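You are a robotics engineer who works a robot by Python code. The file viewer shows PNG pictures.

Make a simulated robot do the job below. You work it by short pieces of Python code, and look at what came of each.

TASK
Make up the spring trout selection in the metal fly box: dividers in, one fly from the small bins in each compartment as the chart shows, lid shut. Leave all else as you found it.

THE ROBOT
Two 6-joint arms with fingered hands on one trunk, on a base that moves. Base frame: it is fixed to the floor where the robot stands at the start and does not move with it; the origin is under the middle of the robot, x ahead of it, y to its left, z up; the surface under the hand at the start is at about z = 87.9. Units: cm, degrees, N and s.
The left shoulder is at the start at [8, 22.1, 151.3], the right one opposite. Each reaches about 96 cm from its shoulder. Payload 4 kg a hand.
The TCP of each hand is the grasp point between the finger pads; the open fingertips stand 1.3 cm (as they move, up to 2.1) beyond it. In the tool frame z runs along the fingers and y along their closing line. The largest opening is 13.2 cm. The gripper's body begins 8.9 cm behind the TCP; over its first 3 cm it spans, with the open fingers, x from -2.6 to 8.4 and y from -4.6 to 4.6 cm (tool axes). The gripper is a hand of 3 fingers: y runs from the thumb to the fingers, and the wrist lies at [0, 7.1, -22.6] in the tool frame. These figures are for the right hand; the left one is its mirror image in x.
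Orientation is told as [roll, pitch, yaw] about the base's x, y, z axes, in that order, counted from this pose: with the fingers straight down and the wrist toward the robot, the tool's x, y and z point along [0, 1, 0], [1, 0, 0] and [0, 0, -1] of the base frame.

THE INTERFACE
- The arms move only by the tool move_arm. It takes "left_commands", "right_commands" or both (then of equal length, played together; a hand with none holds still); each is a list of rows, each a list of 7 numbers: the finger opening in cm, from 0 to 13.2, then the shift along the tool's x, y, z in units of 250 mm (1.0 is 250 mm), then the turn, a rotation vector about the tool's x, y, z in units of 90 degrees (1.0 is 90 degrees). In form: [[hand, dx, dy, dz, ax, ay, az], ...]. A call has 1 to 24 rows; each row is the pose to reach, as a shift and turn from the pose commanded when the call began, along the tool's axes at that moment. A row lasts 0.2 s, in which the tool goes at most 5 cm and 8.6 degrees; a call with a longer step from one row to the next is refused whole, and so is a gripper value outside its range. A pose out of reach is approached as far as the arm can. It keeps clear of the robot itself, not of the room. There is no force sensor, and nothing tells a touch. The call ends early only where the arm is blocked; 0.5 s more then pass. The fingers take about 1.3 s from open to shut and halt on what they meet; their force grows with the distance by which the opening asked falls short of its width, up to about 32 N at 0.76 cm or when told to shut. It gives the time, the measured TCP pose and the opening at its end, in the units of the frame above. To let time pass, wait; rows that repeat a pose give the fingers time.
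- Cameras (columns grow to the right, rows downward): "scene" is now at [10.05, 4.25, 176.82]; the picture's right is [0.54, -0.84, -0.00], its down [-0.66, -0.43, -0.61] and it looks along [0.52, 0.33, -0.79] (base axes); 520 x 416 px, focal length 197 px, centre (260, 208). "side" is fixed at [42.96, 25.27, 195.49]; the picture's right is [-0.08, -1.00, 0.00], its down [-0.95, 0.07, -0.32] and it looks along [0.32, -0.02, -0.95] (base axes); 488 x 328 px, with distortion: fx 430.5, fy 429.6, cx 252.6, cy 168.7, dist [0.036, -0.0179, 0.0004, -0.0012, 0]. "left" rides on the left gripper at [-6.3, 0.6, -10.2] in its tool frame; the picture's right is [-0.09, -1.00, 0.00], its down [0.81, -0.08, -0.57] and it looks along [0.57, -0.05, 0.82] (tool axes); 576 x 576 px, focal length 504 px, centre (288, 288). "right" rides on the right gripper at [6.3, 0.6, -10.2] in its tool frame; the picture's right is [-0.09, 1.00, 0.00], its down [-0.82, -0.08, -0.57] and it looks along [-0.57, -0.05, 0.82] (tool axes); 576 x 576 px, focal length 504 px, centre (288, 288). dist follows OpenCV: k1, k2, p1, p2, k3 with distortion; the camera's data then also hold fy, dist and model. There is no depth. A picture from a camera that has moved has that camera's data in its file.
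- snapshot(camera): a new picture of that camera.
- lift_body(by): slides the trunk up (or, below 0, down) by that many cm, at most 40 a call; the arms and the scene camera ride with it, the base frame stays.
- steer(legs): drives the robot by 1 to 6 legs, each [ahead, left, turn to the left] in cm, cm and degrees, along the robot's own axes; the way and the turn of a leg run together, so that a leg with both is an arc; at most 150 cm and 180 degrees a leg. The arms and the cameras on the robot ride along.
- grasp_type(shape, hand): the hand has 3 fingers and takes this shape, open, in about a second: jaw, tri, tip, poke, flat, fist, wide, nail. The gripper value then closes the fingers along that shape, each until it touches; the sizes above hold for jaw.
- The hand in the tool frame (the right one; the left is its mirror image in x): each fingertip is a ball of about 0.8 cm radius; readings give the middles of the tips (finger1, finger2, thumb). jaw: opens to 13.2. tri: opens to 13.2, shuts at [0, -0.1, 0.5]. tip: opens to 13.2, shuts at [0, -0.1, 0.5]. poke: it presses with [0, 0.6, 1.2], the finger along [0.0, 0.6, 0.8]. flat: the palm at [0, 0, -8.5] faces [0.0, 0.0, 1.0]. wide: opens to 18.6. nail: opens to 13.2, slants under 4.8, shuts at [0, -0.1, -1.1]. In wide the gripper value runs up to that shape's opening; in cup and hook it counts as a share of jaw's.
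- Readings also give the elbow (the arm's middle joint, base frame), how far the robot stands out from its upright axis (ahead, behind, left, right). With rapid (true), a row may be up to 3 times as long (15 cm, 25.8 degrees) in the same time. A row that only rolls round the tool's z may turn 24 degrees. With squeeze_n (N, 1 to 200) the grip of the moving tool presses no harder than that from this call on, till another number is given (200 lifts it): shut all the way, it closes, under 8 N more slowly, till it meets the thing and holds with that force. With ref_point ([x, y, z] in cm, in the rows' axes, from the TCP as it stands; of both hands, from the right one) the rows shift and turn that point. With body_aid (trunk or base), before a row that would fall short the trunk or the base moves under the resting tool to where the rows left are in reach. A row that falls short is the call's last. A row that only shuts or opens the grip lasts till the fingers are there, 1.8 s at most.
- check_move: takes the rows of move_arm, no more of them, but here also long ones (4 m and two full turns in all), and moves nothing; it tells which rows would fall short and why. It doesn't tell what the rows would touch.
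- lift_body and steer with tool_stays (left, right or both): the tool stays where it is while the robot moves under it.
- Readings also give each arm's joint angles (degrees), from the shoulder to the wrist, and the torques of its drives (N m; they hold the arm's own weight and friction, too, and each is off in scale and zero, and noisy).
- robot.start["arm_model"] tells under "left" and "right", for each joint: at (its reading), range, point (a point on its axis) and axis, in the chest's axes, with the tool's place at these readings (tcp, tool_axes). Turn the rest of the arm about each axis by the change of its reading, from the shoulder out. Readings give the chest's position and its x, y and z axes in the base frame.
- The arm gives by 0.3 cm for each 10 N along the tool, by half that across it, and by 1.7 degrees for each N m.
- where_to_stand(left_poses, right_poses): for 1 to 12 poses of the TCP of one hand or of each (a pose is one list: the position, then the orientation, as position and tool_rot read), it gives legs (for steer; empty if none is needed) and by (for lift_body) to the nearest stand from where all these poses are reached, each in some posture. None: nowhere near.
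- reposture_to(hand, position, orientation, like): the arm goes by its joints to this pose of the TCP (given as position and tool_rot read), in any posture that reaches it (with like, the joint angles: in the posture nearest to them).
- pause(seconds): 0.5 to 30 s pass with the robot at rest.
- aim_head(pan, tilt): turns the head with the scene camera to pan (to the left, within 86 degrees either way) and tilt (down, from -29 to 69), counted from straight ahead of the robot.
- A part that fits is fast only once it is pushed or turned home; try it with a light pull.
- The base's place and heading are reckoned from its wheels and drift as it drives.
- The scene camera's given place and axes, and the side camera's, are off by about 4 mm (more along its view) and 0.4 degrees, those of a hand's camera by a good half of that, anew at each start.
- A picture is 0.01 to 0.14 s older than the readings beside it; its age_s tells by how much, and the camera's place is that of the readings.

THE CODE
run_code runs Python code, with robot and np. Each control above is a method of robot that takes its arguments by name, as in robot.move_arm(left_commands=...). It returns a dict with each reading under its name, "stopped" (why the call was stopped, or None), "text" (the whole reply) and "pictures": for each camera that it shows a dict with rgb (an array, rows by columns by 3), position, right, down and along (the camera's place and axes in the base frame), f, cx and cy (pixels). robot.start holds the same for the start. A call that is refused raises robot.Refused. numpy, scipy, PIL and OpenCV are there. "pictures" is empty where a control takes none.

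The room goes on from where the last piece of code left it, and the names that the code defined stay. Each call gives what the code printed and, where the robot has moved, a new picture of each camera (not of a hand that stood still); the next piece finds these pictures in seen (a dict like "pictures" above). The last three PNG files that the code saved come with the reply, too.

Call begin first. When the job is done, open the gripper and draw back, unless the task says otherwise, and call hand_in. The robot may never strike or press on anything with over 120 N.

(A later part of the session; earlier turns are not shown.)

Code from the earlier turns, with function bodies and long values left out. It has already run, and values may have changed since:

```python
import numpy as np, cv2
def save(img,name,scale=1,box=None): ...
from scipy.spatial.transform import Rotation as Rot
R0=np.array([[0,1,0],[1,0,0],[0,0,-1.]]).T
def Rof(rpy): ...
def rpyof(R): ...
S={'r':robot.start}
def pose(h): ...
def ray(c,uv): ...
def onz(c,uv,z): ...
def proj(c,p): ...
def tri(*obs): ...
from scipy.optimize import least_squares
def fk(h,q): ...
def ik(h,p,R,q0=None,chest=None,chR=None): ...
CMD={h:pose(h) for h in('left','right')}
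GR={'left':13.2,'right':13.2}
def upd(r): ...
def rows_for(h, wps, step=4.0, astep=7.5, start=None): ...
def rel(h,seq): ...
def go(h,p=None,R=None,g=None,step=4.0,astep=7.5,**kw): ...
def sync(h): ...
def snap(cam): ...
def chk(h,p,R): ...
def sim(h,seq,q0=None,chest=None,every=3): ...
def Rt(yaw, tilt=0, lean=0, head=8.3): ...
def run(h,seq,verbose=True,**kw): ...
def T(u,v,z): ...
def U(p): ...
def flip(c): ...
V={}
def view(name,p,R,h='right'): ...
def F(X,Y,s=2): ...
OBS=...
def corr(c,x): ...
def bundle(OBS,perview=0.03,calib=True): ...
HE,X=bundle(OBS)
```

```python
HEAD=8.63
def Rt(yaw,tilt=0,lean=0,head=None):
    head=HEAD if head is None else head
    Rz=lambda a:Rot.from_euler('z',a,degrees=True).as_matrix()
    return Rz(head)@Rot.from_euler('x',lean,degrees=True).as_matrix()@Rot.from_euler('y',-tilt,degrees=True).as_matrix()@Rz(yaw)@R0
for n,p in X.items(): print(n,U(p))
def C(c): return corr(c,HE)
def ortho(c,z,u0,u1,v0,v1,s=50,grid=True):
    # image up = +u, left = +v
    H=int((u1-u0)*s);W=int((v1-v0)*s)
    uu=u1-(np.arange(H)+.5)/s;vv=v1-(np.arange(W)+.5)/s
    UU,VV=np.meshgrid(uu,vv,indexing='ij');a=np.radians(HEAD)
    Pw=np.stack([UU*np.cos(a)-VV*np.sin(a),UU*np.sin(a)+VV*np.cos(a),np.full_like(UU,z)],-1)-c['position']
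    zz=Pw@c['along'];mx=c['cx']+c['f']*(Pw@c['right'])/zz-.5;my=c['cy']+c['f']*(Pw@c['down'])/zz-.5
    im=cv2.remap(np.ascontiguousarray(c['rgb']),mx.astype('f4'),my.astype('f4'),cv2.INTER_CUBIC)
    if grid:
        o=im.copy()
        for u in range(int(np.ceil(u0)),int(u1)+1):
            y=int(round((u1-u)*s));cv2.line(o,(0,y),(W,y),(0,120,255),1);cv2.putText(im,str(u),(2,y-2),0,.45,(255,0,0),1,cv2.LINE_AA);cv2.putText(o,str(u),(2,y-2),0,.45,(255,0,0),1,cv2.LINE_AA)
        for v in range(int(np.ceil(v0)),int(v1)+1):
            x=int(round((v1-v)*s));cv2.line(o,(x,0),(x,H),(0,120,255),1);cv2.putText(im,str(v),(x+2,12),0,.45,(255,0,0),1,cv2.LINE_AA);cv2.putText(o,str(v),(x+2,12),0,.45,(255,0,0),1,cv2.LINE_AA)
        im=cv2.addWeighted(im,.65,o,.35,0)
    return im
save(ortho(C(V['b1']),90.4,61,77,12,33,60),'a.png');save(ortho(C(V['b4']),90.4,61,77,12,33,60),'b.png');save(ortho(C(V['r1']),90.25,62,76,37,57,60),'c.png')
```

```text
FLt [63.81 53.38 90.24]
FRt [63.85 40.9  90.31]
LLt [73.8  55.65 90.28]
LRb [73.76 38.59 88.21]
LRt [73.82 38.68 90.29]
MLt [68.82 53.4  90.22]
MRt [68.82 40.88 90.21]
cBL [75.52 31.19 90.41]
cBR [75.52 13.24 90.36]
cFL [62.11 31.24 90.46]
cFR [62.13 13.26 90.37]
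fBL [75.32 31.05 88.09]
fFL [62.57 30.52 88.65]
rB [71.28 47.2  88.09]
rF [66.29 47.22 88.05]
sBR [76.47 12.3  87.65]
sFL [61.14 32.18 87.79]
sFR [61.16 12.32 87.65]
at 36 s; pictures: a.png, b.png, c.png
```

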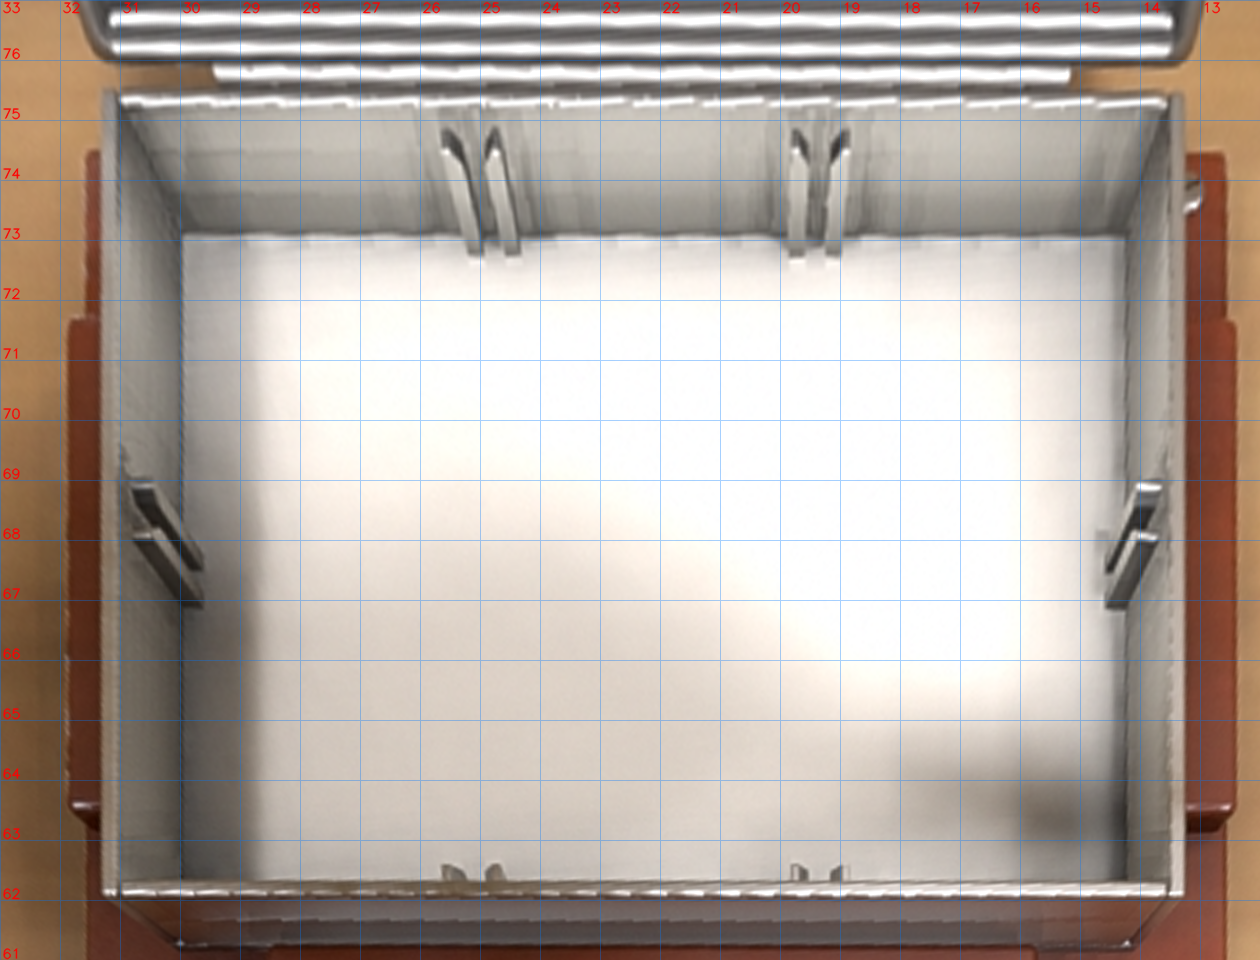

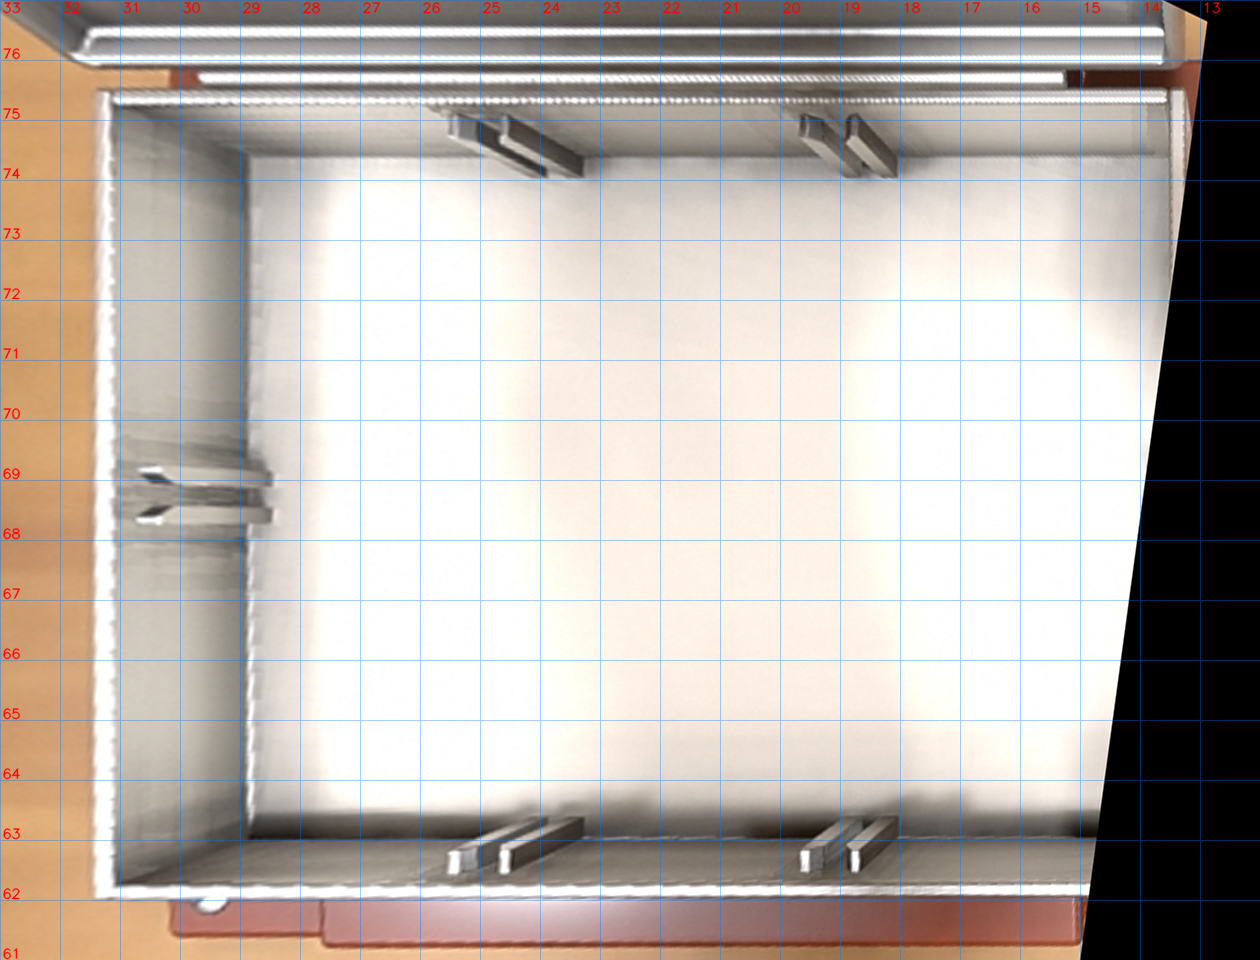

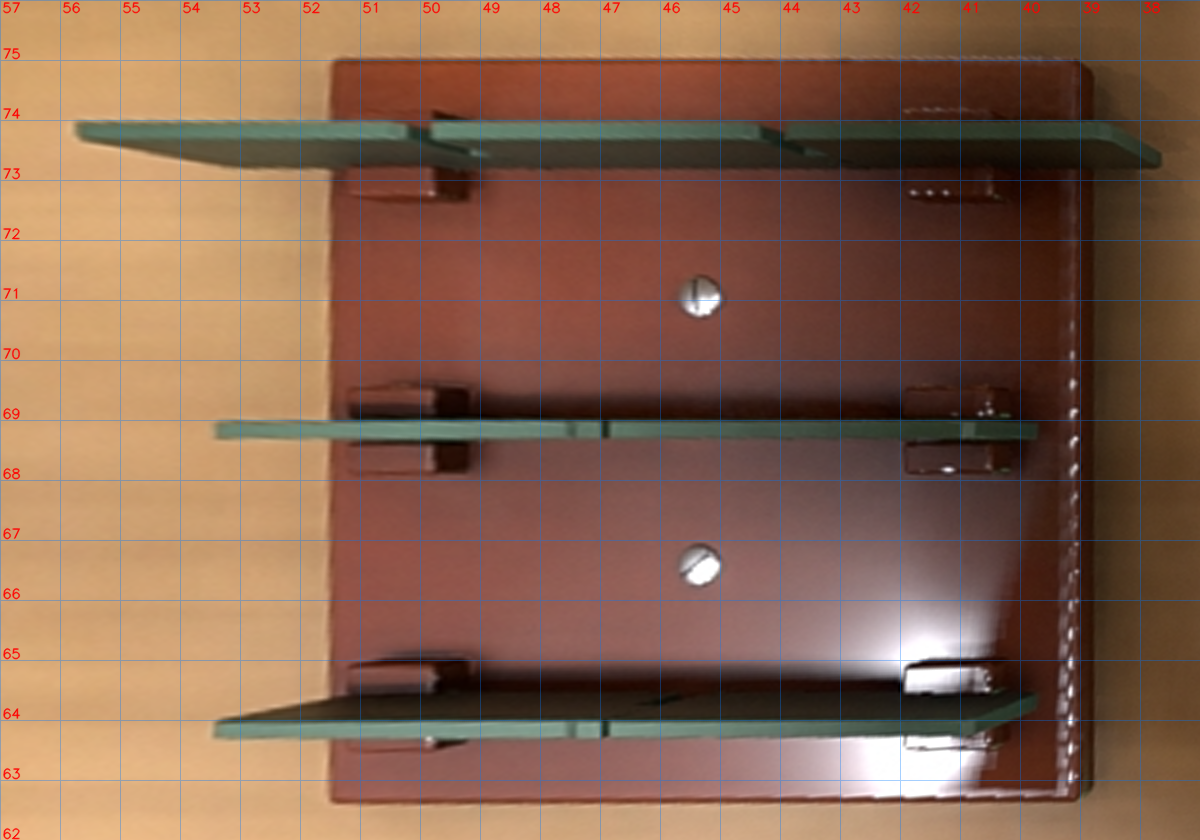

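```python
s=rows_for('right',[(T(70,46,98),Rt(180),13.2),(T(73.82,47.15,94),Rt(180),3.0)])
sim('right',s)
print(ik('right',T(73.82,47.15,89.9),Rt(180),q0=[-40,2,0,97,-27,-68,-137]))
r=run('right',s)
r=go('right',g=3.0);r=upd(robot.pause(seconds=.5))
print(r['right_fingertips'],U(pose('right')[0]))
def drawtips(c,r,h='right',s=2):
    im=cv2.resize(np.ascontiguousarray(flip(c)),None,fx=s,fy=s,interpolation=cv2.INTER_CUBIC)
    p,R=pose(h);cc=C(c)
    for t in r[h+'_fingertips']:
        w=p+R@np.array(t);uv=(576-proj(cc,w))*s;d=np.linalg.norm(w-cc['position'])
        cv2.circle(im,tuple(int(round(a)) for a in uv),int(504*.8/d*s),(255,0,0),1,cv2.LINE_AA)
    return im
V['h1']=c=snap('right');save(drawtips(c,r),'a.png')
```

```text
0 [56.41 50.44 98.86] [ -53.   10.    0.   87.  -40. -100.  -90.] 0.0
3 [59.36 53.21 98.43] [ -51.   12.    0.   84.  -38.  -84. -107.] 0.0
6 [62.31 55.98 98.  ] [ -48.   14.    0.   80.  -31.  -68. -127.] 0.0
8 [65.91 57.69 94.  ] [ -46.   21.    0.   63.  -33.  -59. -123.] 0.0
(array([ -45.74,   23.78,    0.  ,   52.15,  -36.  ,  -51.84, -117.24]), 0.0)
right pos [65.95 57.57 93.85] rot [0.1, -0.3, -171.1] grip 6.83 err [ 0.04 -0.12 -0.15] 0.42 q [ -46.   21.    0.   64.  -32.  -59. -123.] t 37.9
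right pos [65.83 57.64 93.78] rot [0.1, -0.2, -171.2] grip 2.71 err [-0.08 -0.05 -0.22] 0.28 q [ -46.   21.    0.   64.  -33.  -59. -123.] t 38.9
[[1.12, 2.31, 0.65], [-1.24, 2.37, 0.63], [0.05, -2.37, 0.31]] [73.74 47.12 93.8 ]
at 39 s; pictures: scene, right, side, a.png
```

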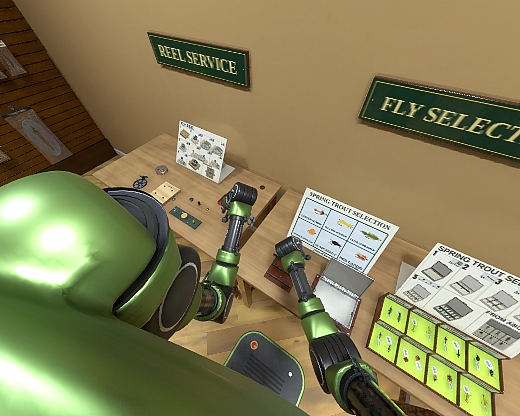

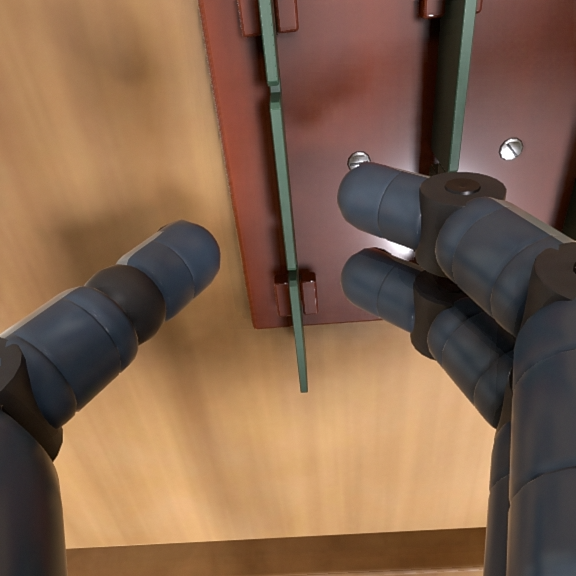

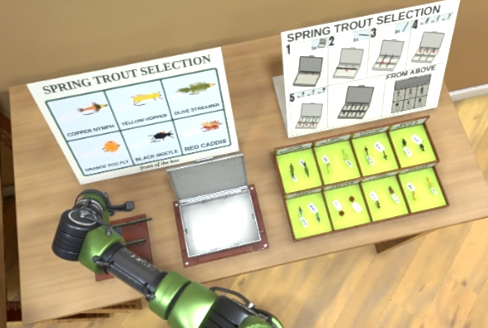

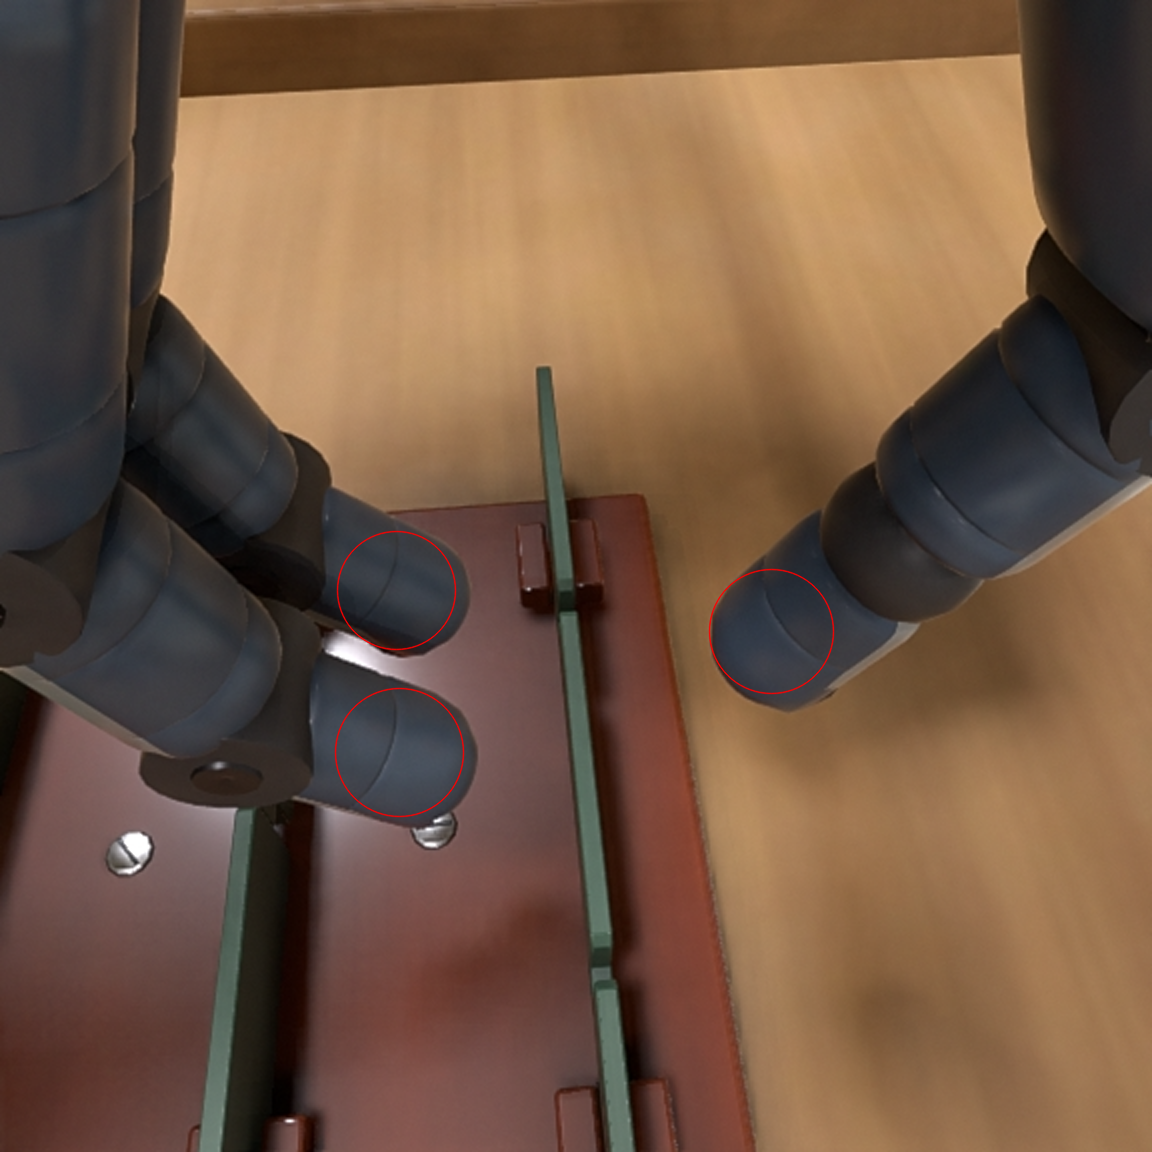

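```python
def perr(h,p,R):
    a,B=pose(h);return np.array(p)-a,Rot.from_matrix(R@B.T).as_rotvec(degrees=True)
def servo(h,p,R,tol=.04,atol=.15,n=4,verbose=True,**kw):
    for i in range(n):
        e,w=perr(h,p,R)
        if np.linalg.norm(e)<tol and np.linalg.norm(w)<atol:break
        if np.linalg.norm(e)>.8 or np.linalg.norm(w)>2: print('servo: large error',e,w);break
        r=go(h,CMD[h][0]+e*.85,Rot.from_rotvec(w*.85,degrees=True).as_matrix()@CMD[h][1],verbose=False,**kw)
    e,w=perr(h,p,R)
    if verbose:print('at',U(pose(h)[0]),'res',U(e),U(w),'cmd-meas',U(CMD[h][0]-pose(h)[0]),'n',i)
go('right',T(73.78,47.15,92),Rt(180),g=1.8,step=1)
servo('right',T(73.78,47.15,92),Rt(180))
go('right',CMD['right'][0]+[0,0,-1.95],step=.7)
servo('right',T(73.78,47.15,90.05),Rt(180))
r=S['r'];print(r['right_fingertips'],r['right_grip_width'])
V['h2']=c=snap('right');save(drawtips(c,r),'a.png')
```

```text
right pos [65.87 57.67 91.96] rot [0.1, -0.2, -171.2] grip 1.75 err [ 0.   -0.02 -0.04] 0.28 q [ -46.   22.    0.   59.  -34.  -56. -121.] t 40.5
at [73.76 47.11 91.93] res [0.02 0.04 0.07] [ 0.1  -0.4   0.33] cmd-meas [ 0.05 -0.07  0.17] n 3
right pos [66.01 57.59 90.16] rot [0.2, -0.4, -171.7] grip 1.82 err [ 0.09 -0.    0.01] 0.33 q [ -46.   23.    0.   54.  -36.  -53. -118.] t 43.4
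at [73.65 47.27 90.04] res [ 0.13 -0.12  0.01] [0.   0.   0.33] cmd-meas [ 0.09 -0.16  0.11] n 3
[[1.2, 1.72, 0.47], [-1.22, 1.72, 0.51], [-0.03, -1.82, 0.51]] 1.82
at 45 s; pictures: scene, right, side, a.png
```

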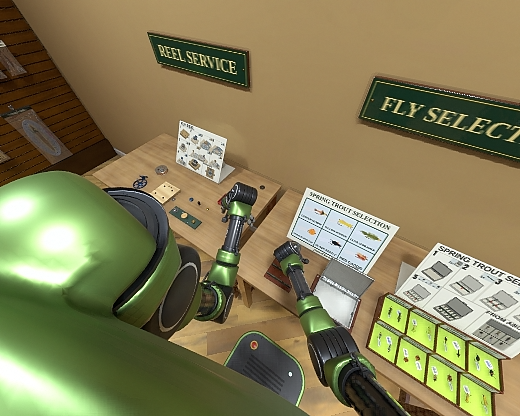

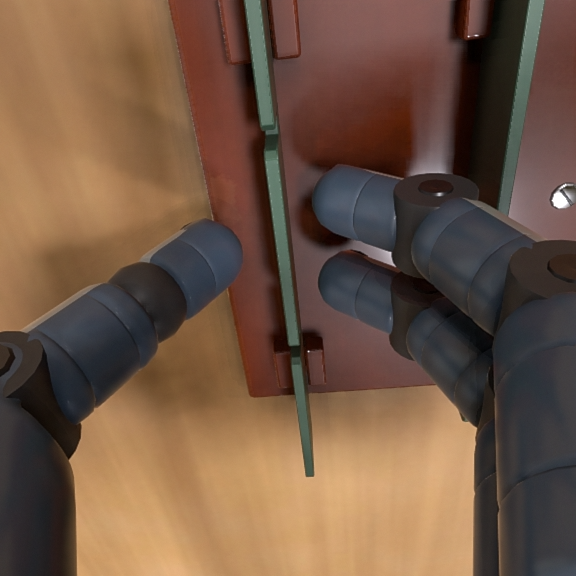

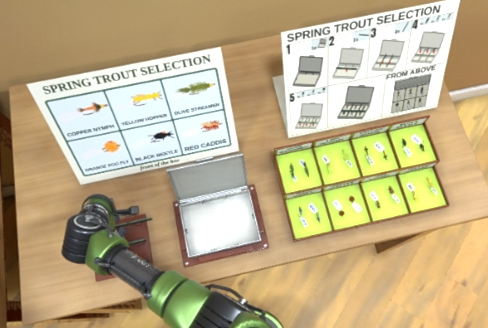

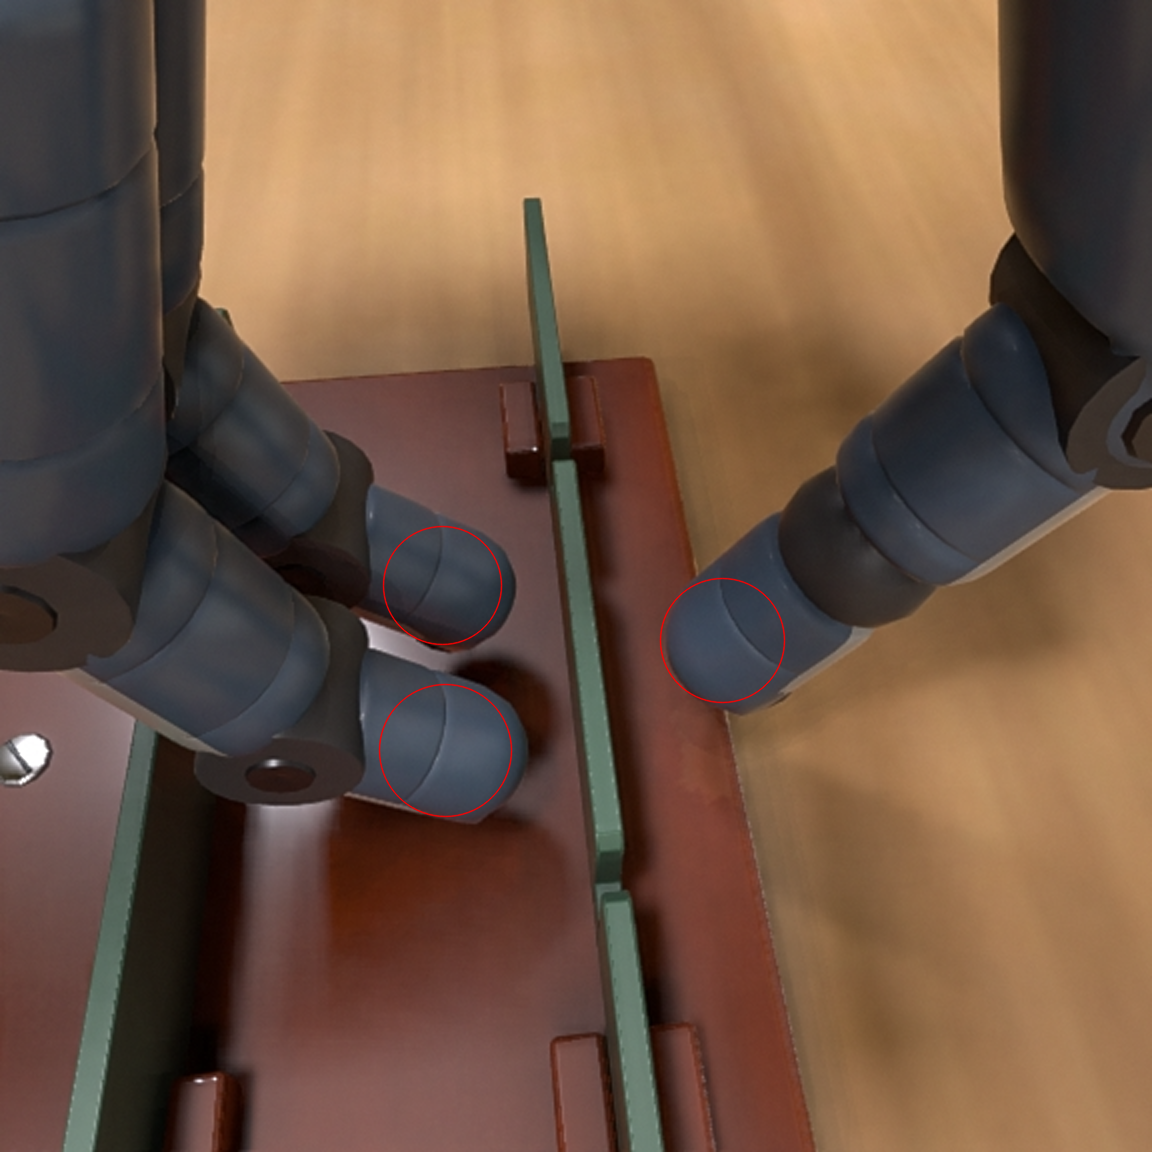

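```python
r=go('right',g=0.0,squeeze_n=20);r=upd(robot.pause(seconds=.5));print(r['right_fingertips'],r['right_grip_width'],U(pose('right')[0]))
V['g1']=c=snap('right');save(drawtips(c,r),'a.png')
r=go('right',CMD['right'][0]+[0,0,3.5],step=.5);r=upd(robot.pause(seconds=.5));print(r['right_fingertips'],r['right_grip_width'],U(pose('right')[0]))
V['g2']=c=snap('right');save(drawtips(c,r),'b.png')
```

```text
right pos [65.69 57.77 90.02] rot [0.0, 0.0, -171.7] grip 0.14 err [-0.14  0.13 -0.13] 0.22 q [ -46.   23.    0.   54.  -36.  -53. -117.] t 46.8
[[1.19, 0.66, 0.49], [-1.17, 0.82, 0.47], [0.05, -0.62, 0.3]] 0.13 [73.61 47.29 90.04]
right pos [65.83 57.83 93.53] rot [0.0, 0.0, -171.7] grip 0.13 err [-0.    0.19 -0.12] 0.22 q [ -46.   21.    0.   63.  -33.  -59. -122.] t 49.1
[[1.19, 0.66, 0.49], [-1.17, 0.82, 0.47], [0.05, -0.62, 0.3]] 0.13 [73.77 47.3  93.54]
at 50 s; pictures: scene, right, side, a.png, b.png
```

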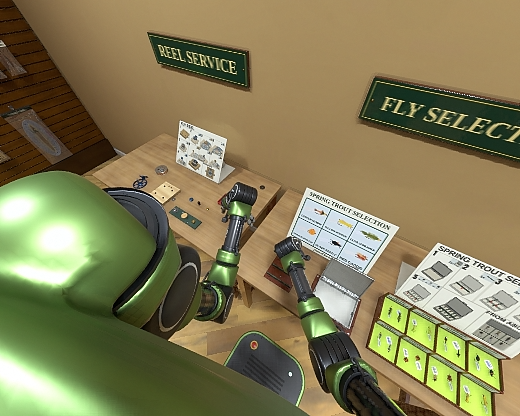

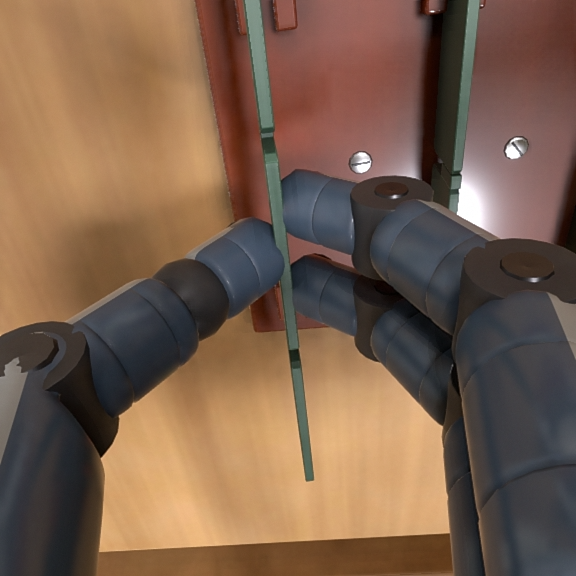

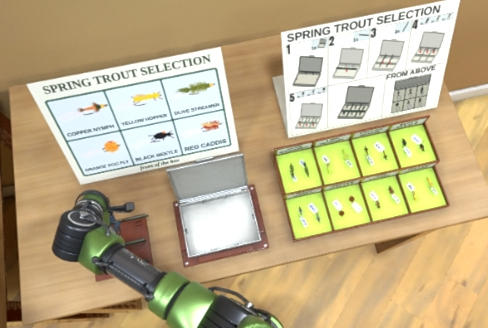

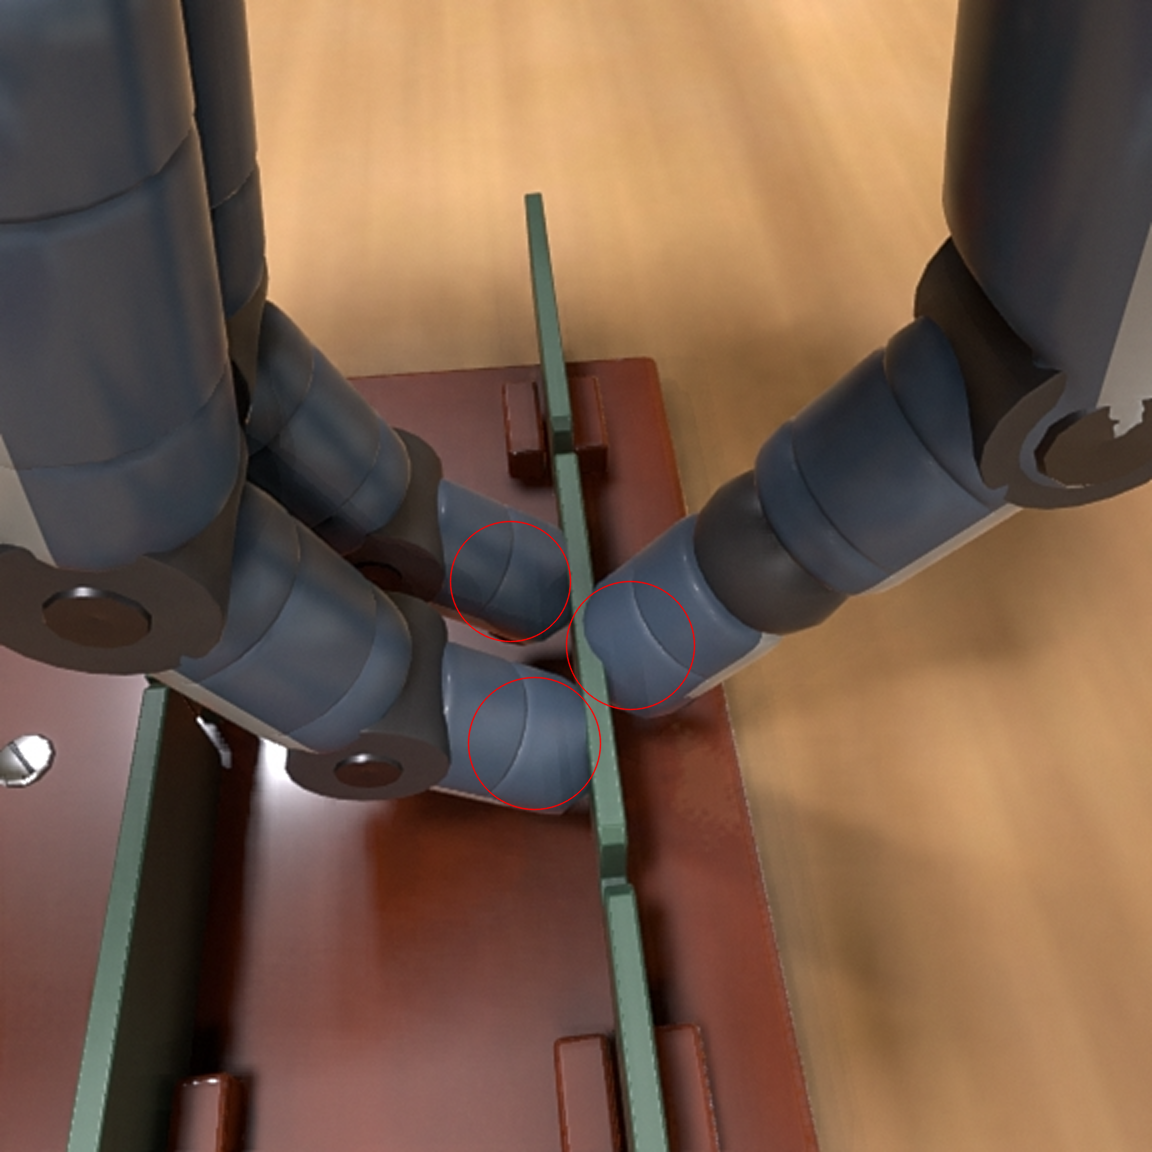

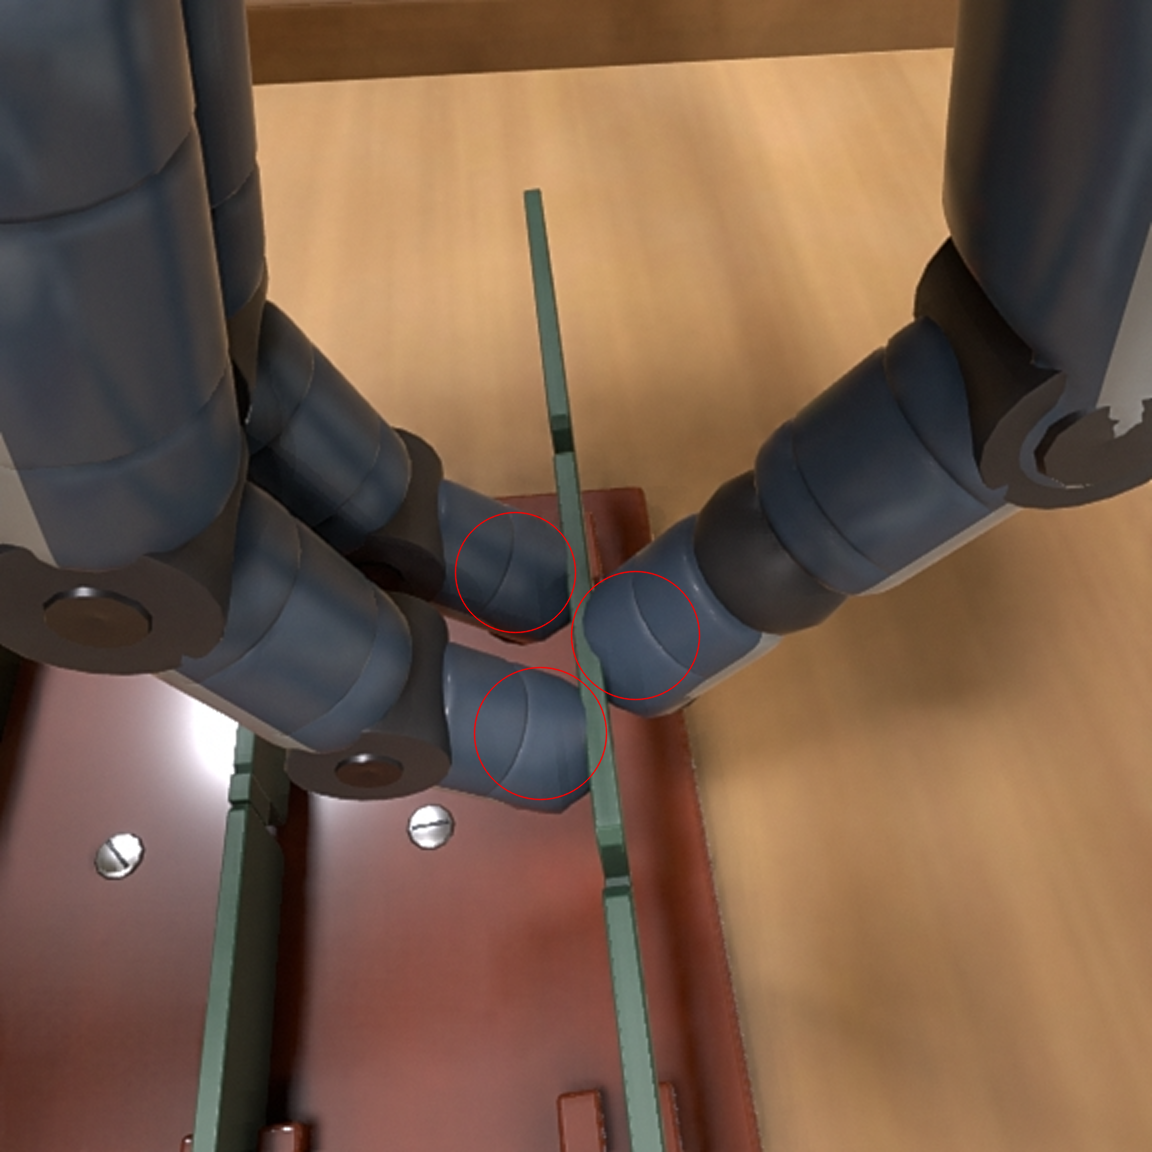

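```python
s=rows_for('right',[(T(68.75,45,95),Rt(180),0),(T(68.75,22.35,95),Rt(180),0),(T(68.75,22.35,93.3),Rt(180),0)],step=2.5)
sim('right',s,every=5)
r=run('right',s);r=upd(robot.pause(seconds=.5));print(r['right_fingertips'],U(pose('right')[0]),U(r['right_elbow']))
V['i1']=c=snap('right');save(flip(c),'a.png',2)
print('left',U(pose('left')[0]))
sL=rows_for('left',[(T(60,55,106),Rt(-110,20),13.2),(T(57,42,98),Rt(-110,20),13.2)]);sim('left',sL)
def toolfromcam(c,h='right'):
    M=np.array([c['right'],c['down'],c['along']]).T
    return M
for k in ['g1','g2','i1']: print(k,U(V[k]['position']))
```

```text
0 [64.3 56.7 94.1] [ -47.   18.    0.   68.  -32.  -61. -123.] 0.0
5 [62.24 48.09 95.  ] [ -42.    4.    0.   88.  -29.  -64. -131.] 0.0
10 [63.94 36.89 95.  ] [ -28.   -6.    0.   99.  -21.  -58. -146.] 0.0
13 [64.62 32.41 93.3 ] [ -21.   -9.    0.   99.  -17.  -53. -153.] 0.0
right pos [64.61 32.54 93.22] rot [0.1, 0.0, -171.3] grip 0.07 err [-0.01  0.13 -0.08] 0.12 q [ -22.   -9.    0.   99.  -17.  -53. -152.] t 53.0
[[1.19, 0.66, 0.49], [-1.17, 0.82, 0.47], [0.05, -0.62, 0.3]] [68.75 22.45 93.23] [ 29.46   9.32 119.71]
left [ 71.02  74.58 110.26]
0 [ 57.53  80.92 109.62] [  15.   -2.    0.  118.  -38.  -95. -108.] 0.0
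3 [ 53.65  70.4  107.45] [  -1.  -19.    0.  129.  -41.  -86. -100.] 0.0
6 [ 50.81  60.05 104.  ] [-28. -28.   0. 127. -49. -89. -80.] 0.0
9 [50.05 50.08 98.  ] [ -51.  -20.    0.  113.  -49. -101.  -59.] 0.0
g1 [ 73.19  40.83 100.46]
g2 [ 73.28  40.74 103.88]
i1 [ 68.32  16.07 103.61]
at 54 s; pictures: scene, right, side, a.png
```

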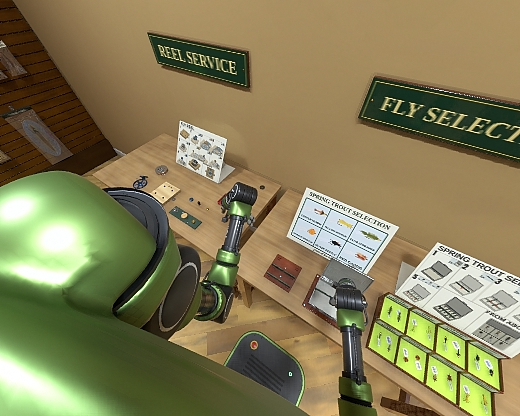

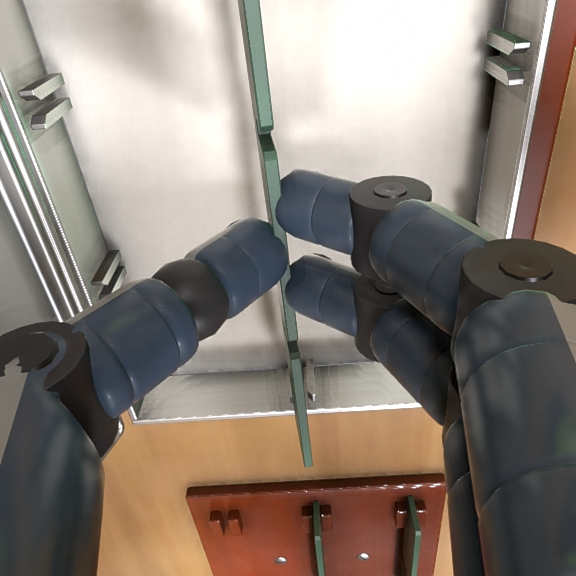

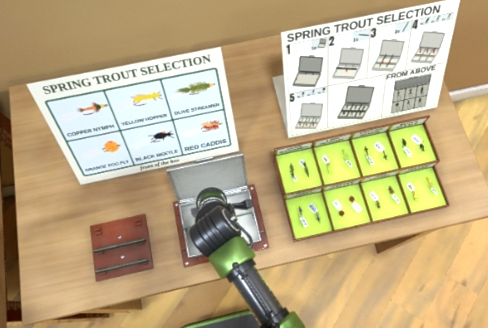

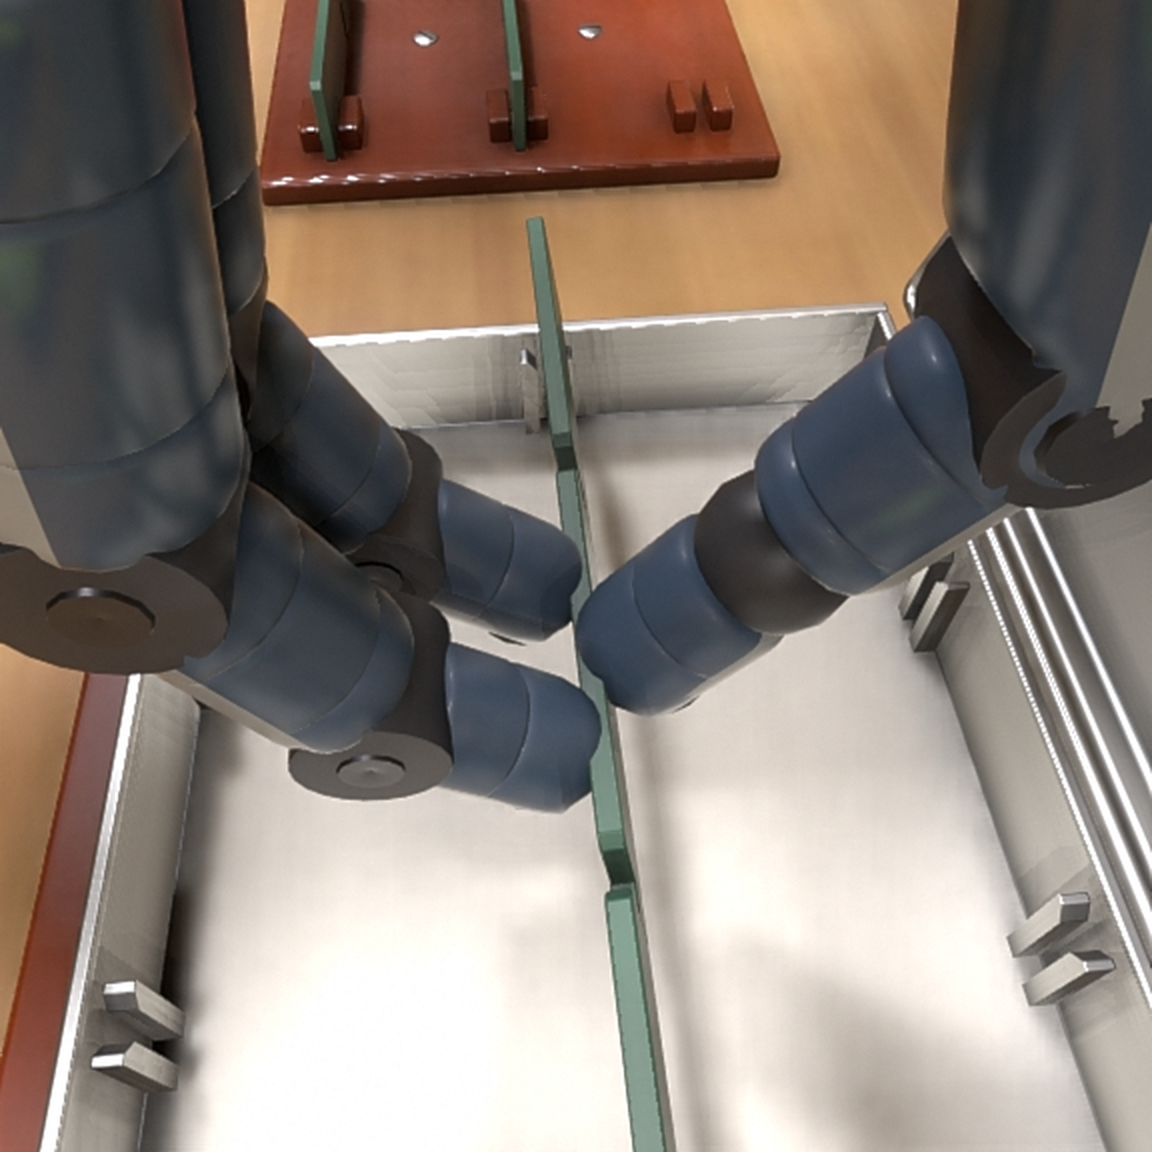

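```python
V['i2']=c=snap('right')
a=flip(c);b=flip(V['i1'])
def crop(im,box,s):
    x0,y0,x1,y1=box
    o=cv2.resize(np.ascontiguousarray(im[y0:y1,x0:x1]),None,fx=s,fy=s,interpolation=cv2.INTER_CUBIC)
    for x in range(-(-x0//10)*10,x1,10):
        cv2.line(o,(int((x-x0)*s),0),(int((x-x0)*s),8),(255,0,0),1);cv2.putText(o,str(x),(int((x-x0)*s)-10,20),0,.35,(255,0,0),1,cv2.LINE_AA)
    for y in range(-(-y0//10)*10,y1,10):
        cv2.line(o,(0,int((y-y0)*s)),(8,int((y-y0)*s)),(255,0,0),1);cv2.putText(o,str(y),(10,int((y-y0)*s)+4),0,.35,(255,0,0),1,cv2.LINE_AA)
    return o
save(np.hstack([crop(a,(245,95,315,260),6),crop(a,(280,400,350,565),6),crop(b,(245,95,315,260),6)]),'a.png')
```

```text
at 54 s; pictures: a.png
```

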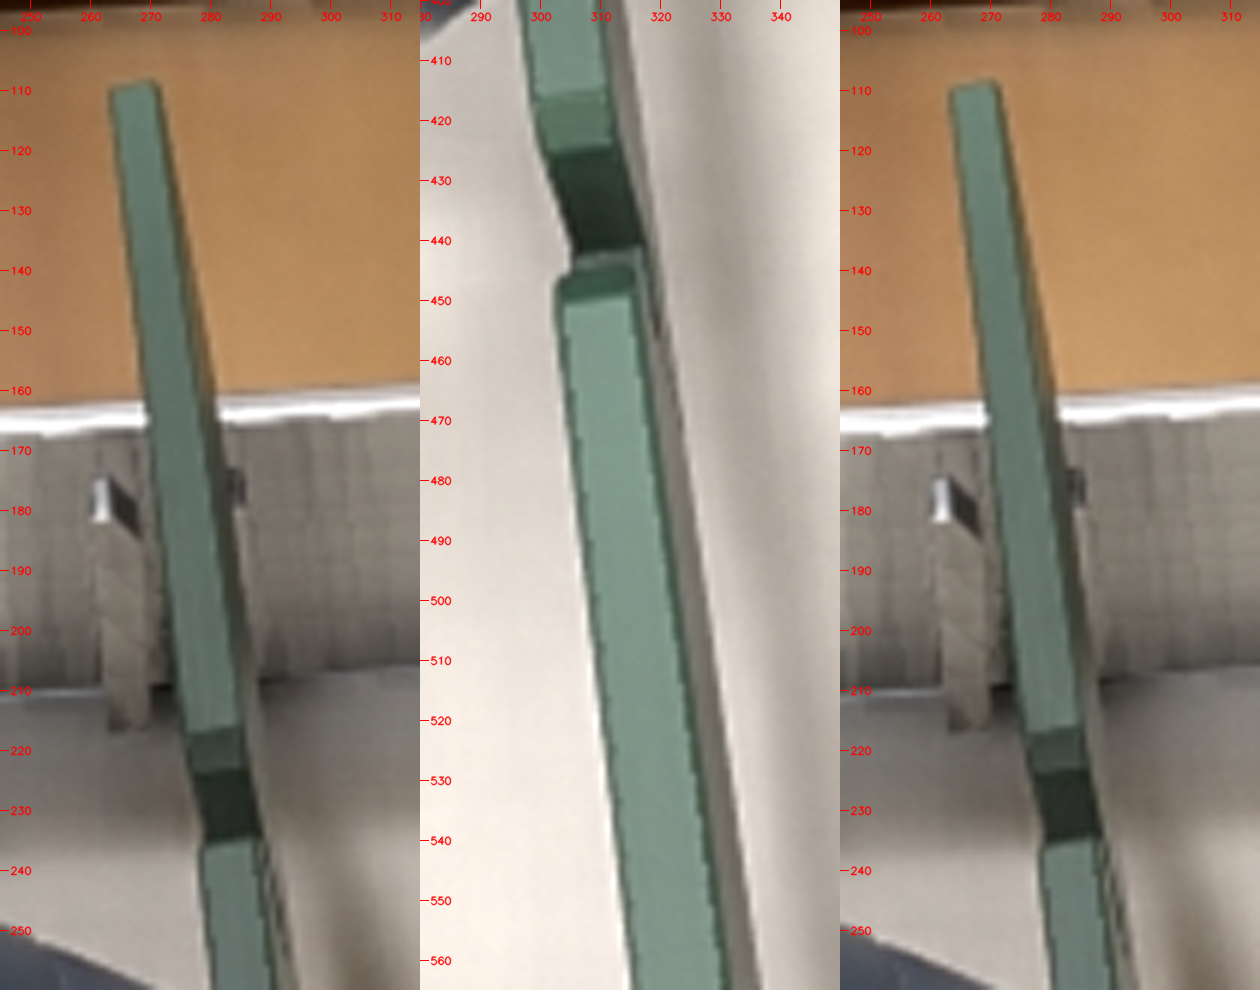

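```python
c=C(V['i2']);ch=C(V['h2'])
save(np.hstack([crop(flip(V['h2']),(245,85,315,250),6),crop(flip(V['h2']),(280,400,350,565),6)]),'b.png')
save(ortho(c,90.45,61,77,15,33,60),'a.png')
for n,uv in dict(A=(266.2,99.3),B=(279.8,210),C=(303.5,416.5),D=(308.5,451)).items(): print(n,U(onz(ch,F(*uv,s=1),90.27)))
```

```text
A [73.68 55.8  90.27]
B [73.69 50.62 90.27]
C [73.66 44.62 90.27]
D [73.68 43.89 90.27]
at 54 s; pictures: b.png, a.png
```

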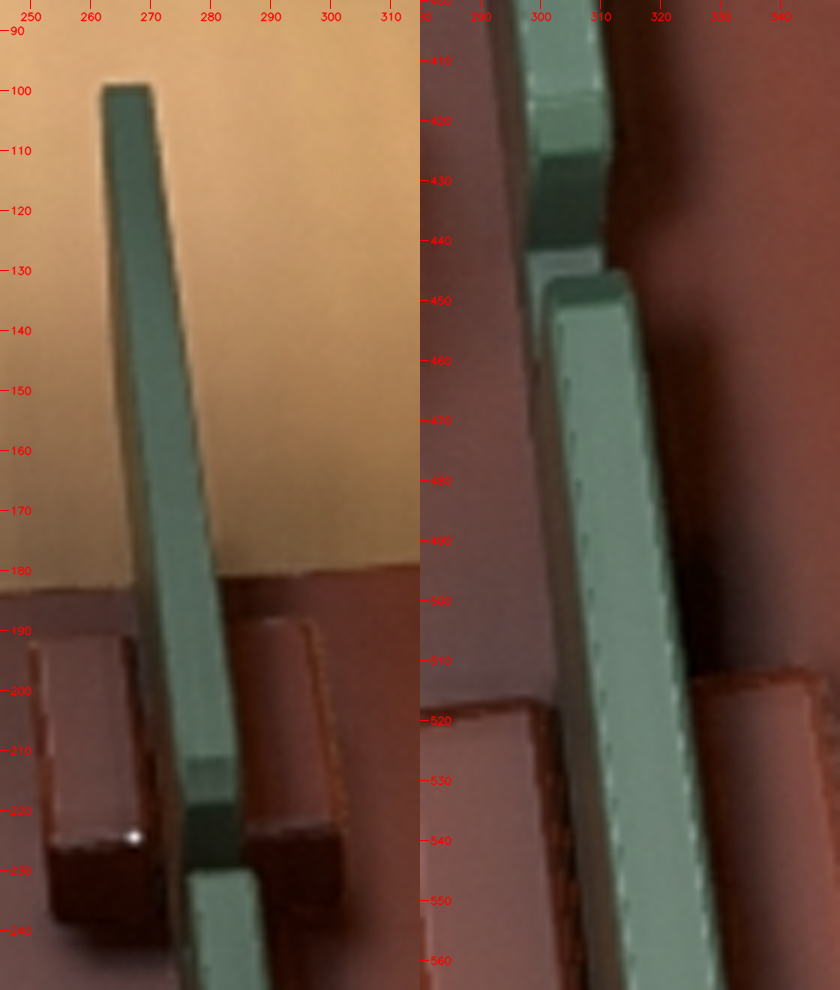

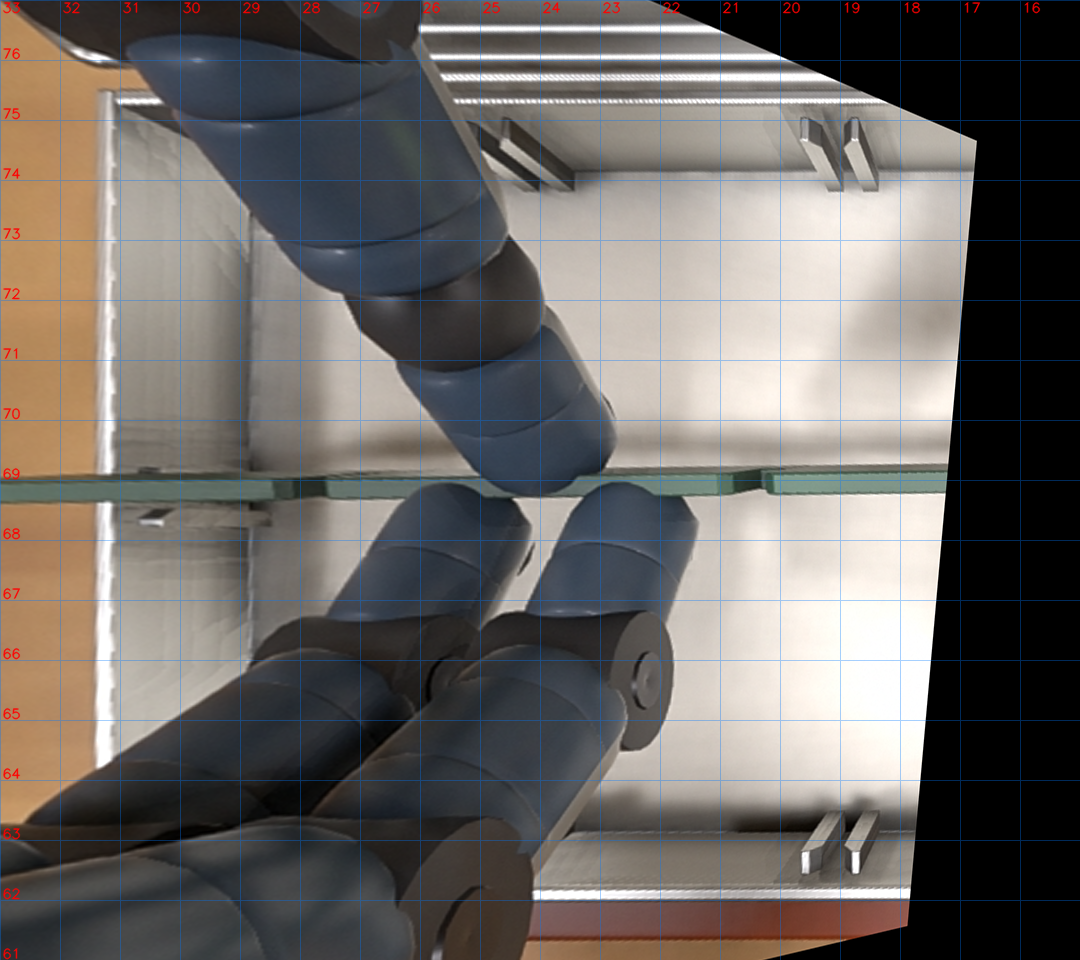

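```python
def fitdiv(c,pts,lines,x0):
    # local frame: X=w(across,+u) Y=s(along,+v) Z=h ; x = [u,v,z,rx,ry,rz] in table frame
    def W(x,l): return T(*(x[:3]+Rot.from_rotvec(x[3:],degrees=True).apply(l)))
    def f(x):
        r=[proj(c,W(x,l))-F(*uv,s=1) for l,uv in pts]
        for l1,l2,uv in lines:
            a,b=proj(c,W(x,l1)),proj(c,W(x,l2));d=(b-a)/np.linalg.norm(b-a);e=F(*uv,s=1)-a
            r.append([d[0]*e[1]-d[1]*e[0]])
        return np.concatenate(r)
    s=least_squares(f,np.array(x0,float));print('fit',s.x,'res',s.fun,'sd',.5*np.sqrt(np.diag(np.linalg.pinv(s.jac.T@s.jac))))
    return s.x
t=.135
xh=fitdiv(ch,[((0,8.545,0),(266.2,99.3)),((0,3.35,0),(279.8,211)),((0,-2.635,0),(303.5,416.5)),((0,-3.365,0),(308.5,451))],[((0,8,0),(0,-8,0),(322.5,565)),((-t,8,-2.15),(-t,-8,-2.15),(308.5,565)),((-t,8,-2.15),(-t,-8,-2.15),(265.3,160))],[73.7,47.2,90.3,0,0,0])
xi=fitdiv(c,[((0,8.545,0),(267.2,108.6)),((0,3.35,0),(280.5,216.7)),((0,-2.635,0),(305,415)),((0,-3.365,0),(309.5,450))],[((0,8,0),(0,-8,0),(323.5,565)),((t,8,-2.15),(t,-8,-2.15),(337,565)),((t,8,-2.15),(t,-8,-2.15),(281,160))],[68.7,22.2,93,0,0,0])
for s_ in (8.55,-8.55):
    print([ (xi[:3]+Rot.from_rotvec(xi[3:],degrees=True).apply([0,s_,h])) for h in (0,-2.15)])
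```

```text
fit [73.68 47.29 90.2   0.33  0.39  0.02] res [ 0.07 -0.02  0.24  0.01 -0.77 -0.01  0.1   0.07 -0.38 -0.02  0.03] sd [0.01 0.03 0.08 0.41 0.29 0.06]
fit [68.73 22.62 93.14 -1.01 -7.95  0.66] res [ 0.08 -0.17  0.06  0.34 -0.15 -0.8   0.19  0.6   0.13 -0.08  0.14] sd [0.01 0.04 0.08 0.43 0.29 0.06]
[array([68.64, 31.17, 92.98]), array([68.94, 31.14, 90.85])]
[array([68.82, 14.08, 93.3 ]), array([69.11, 14.04, 91.17])]
at 54 s; pictures: none, as the robot has not moved
```

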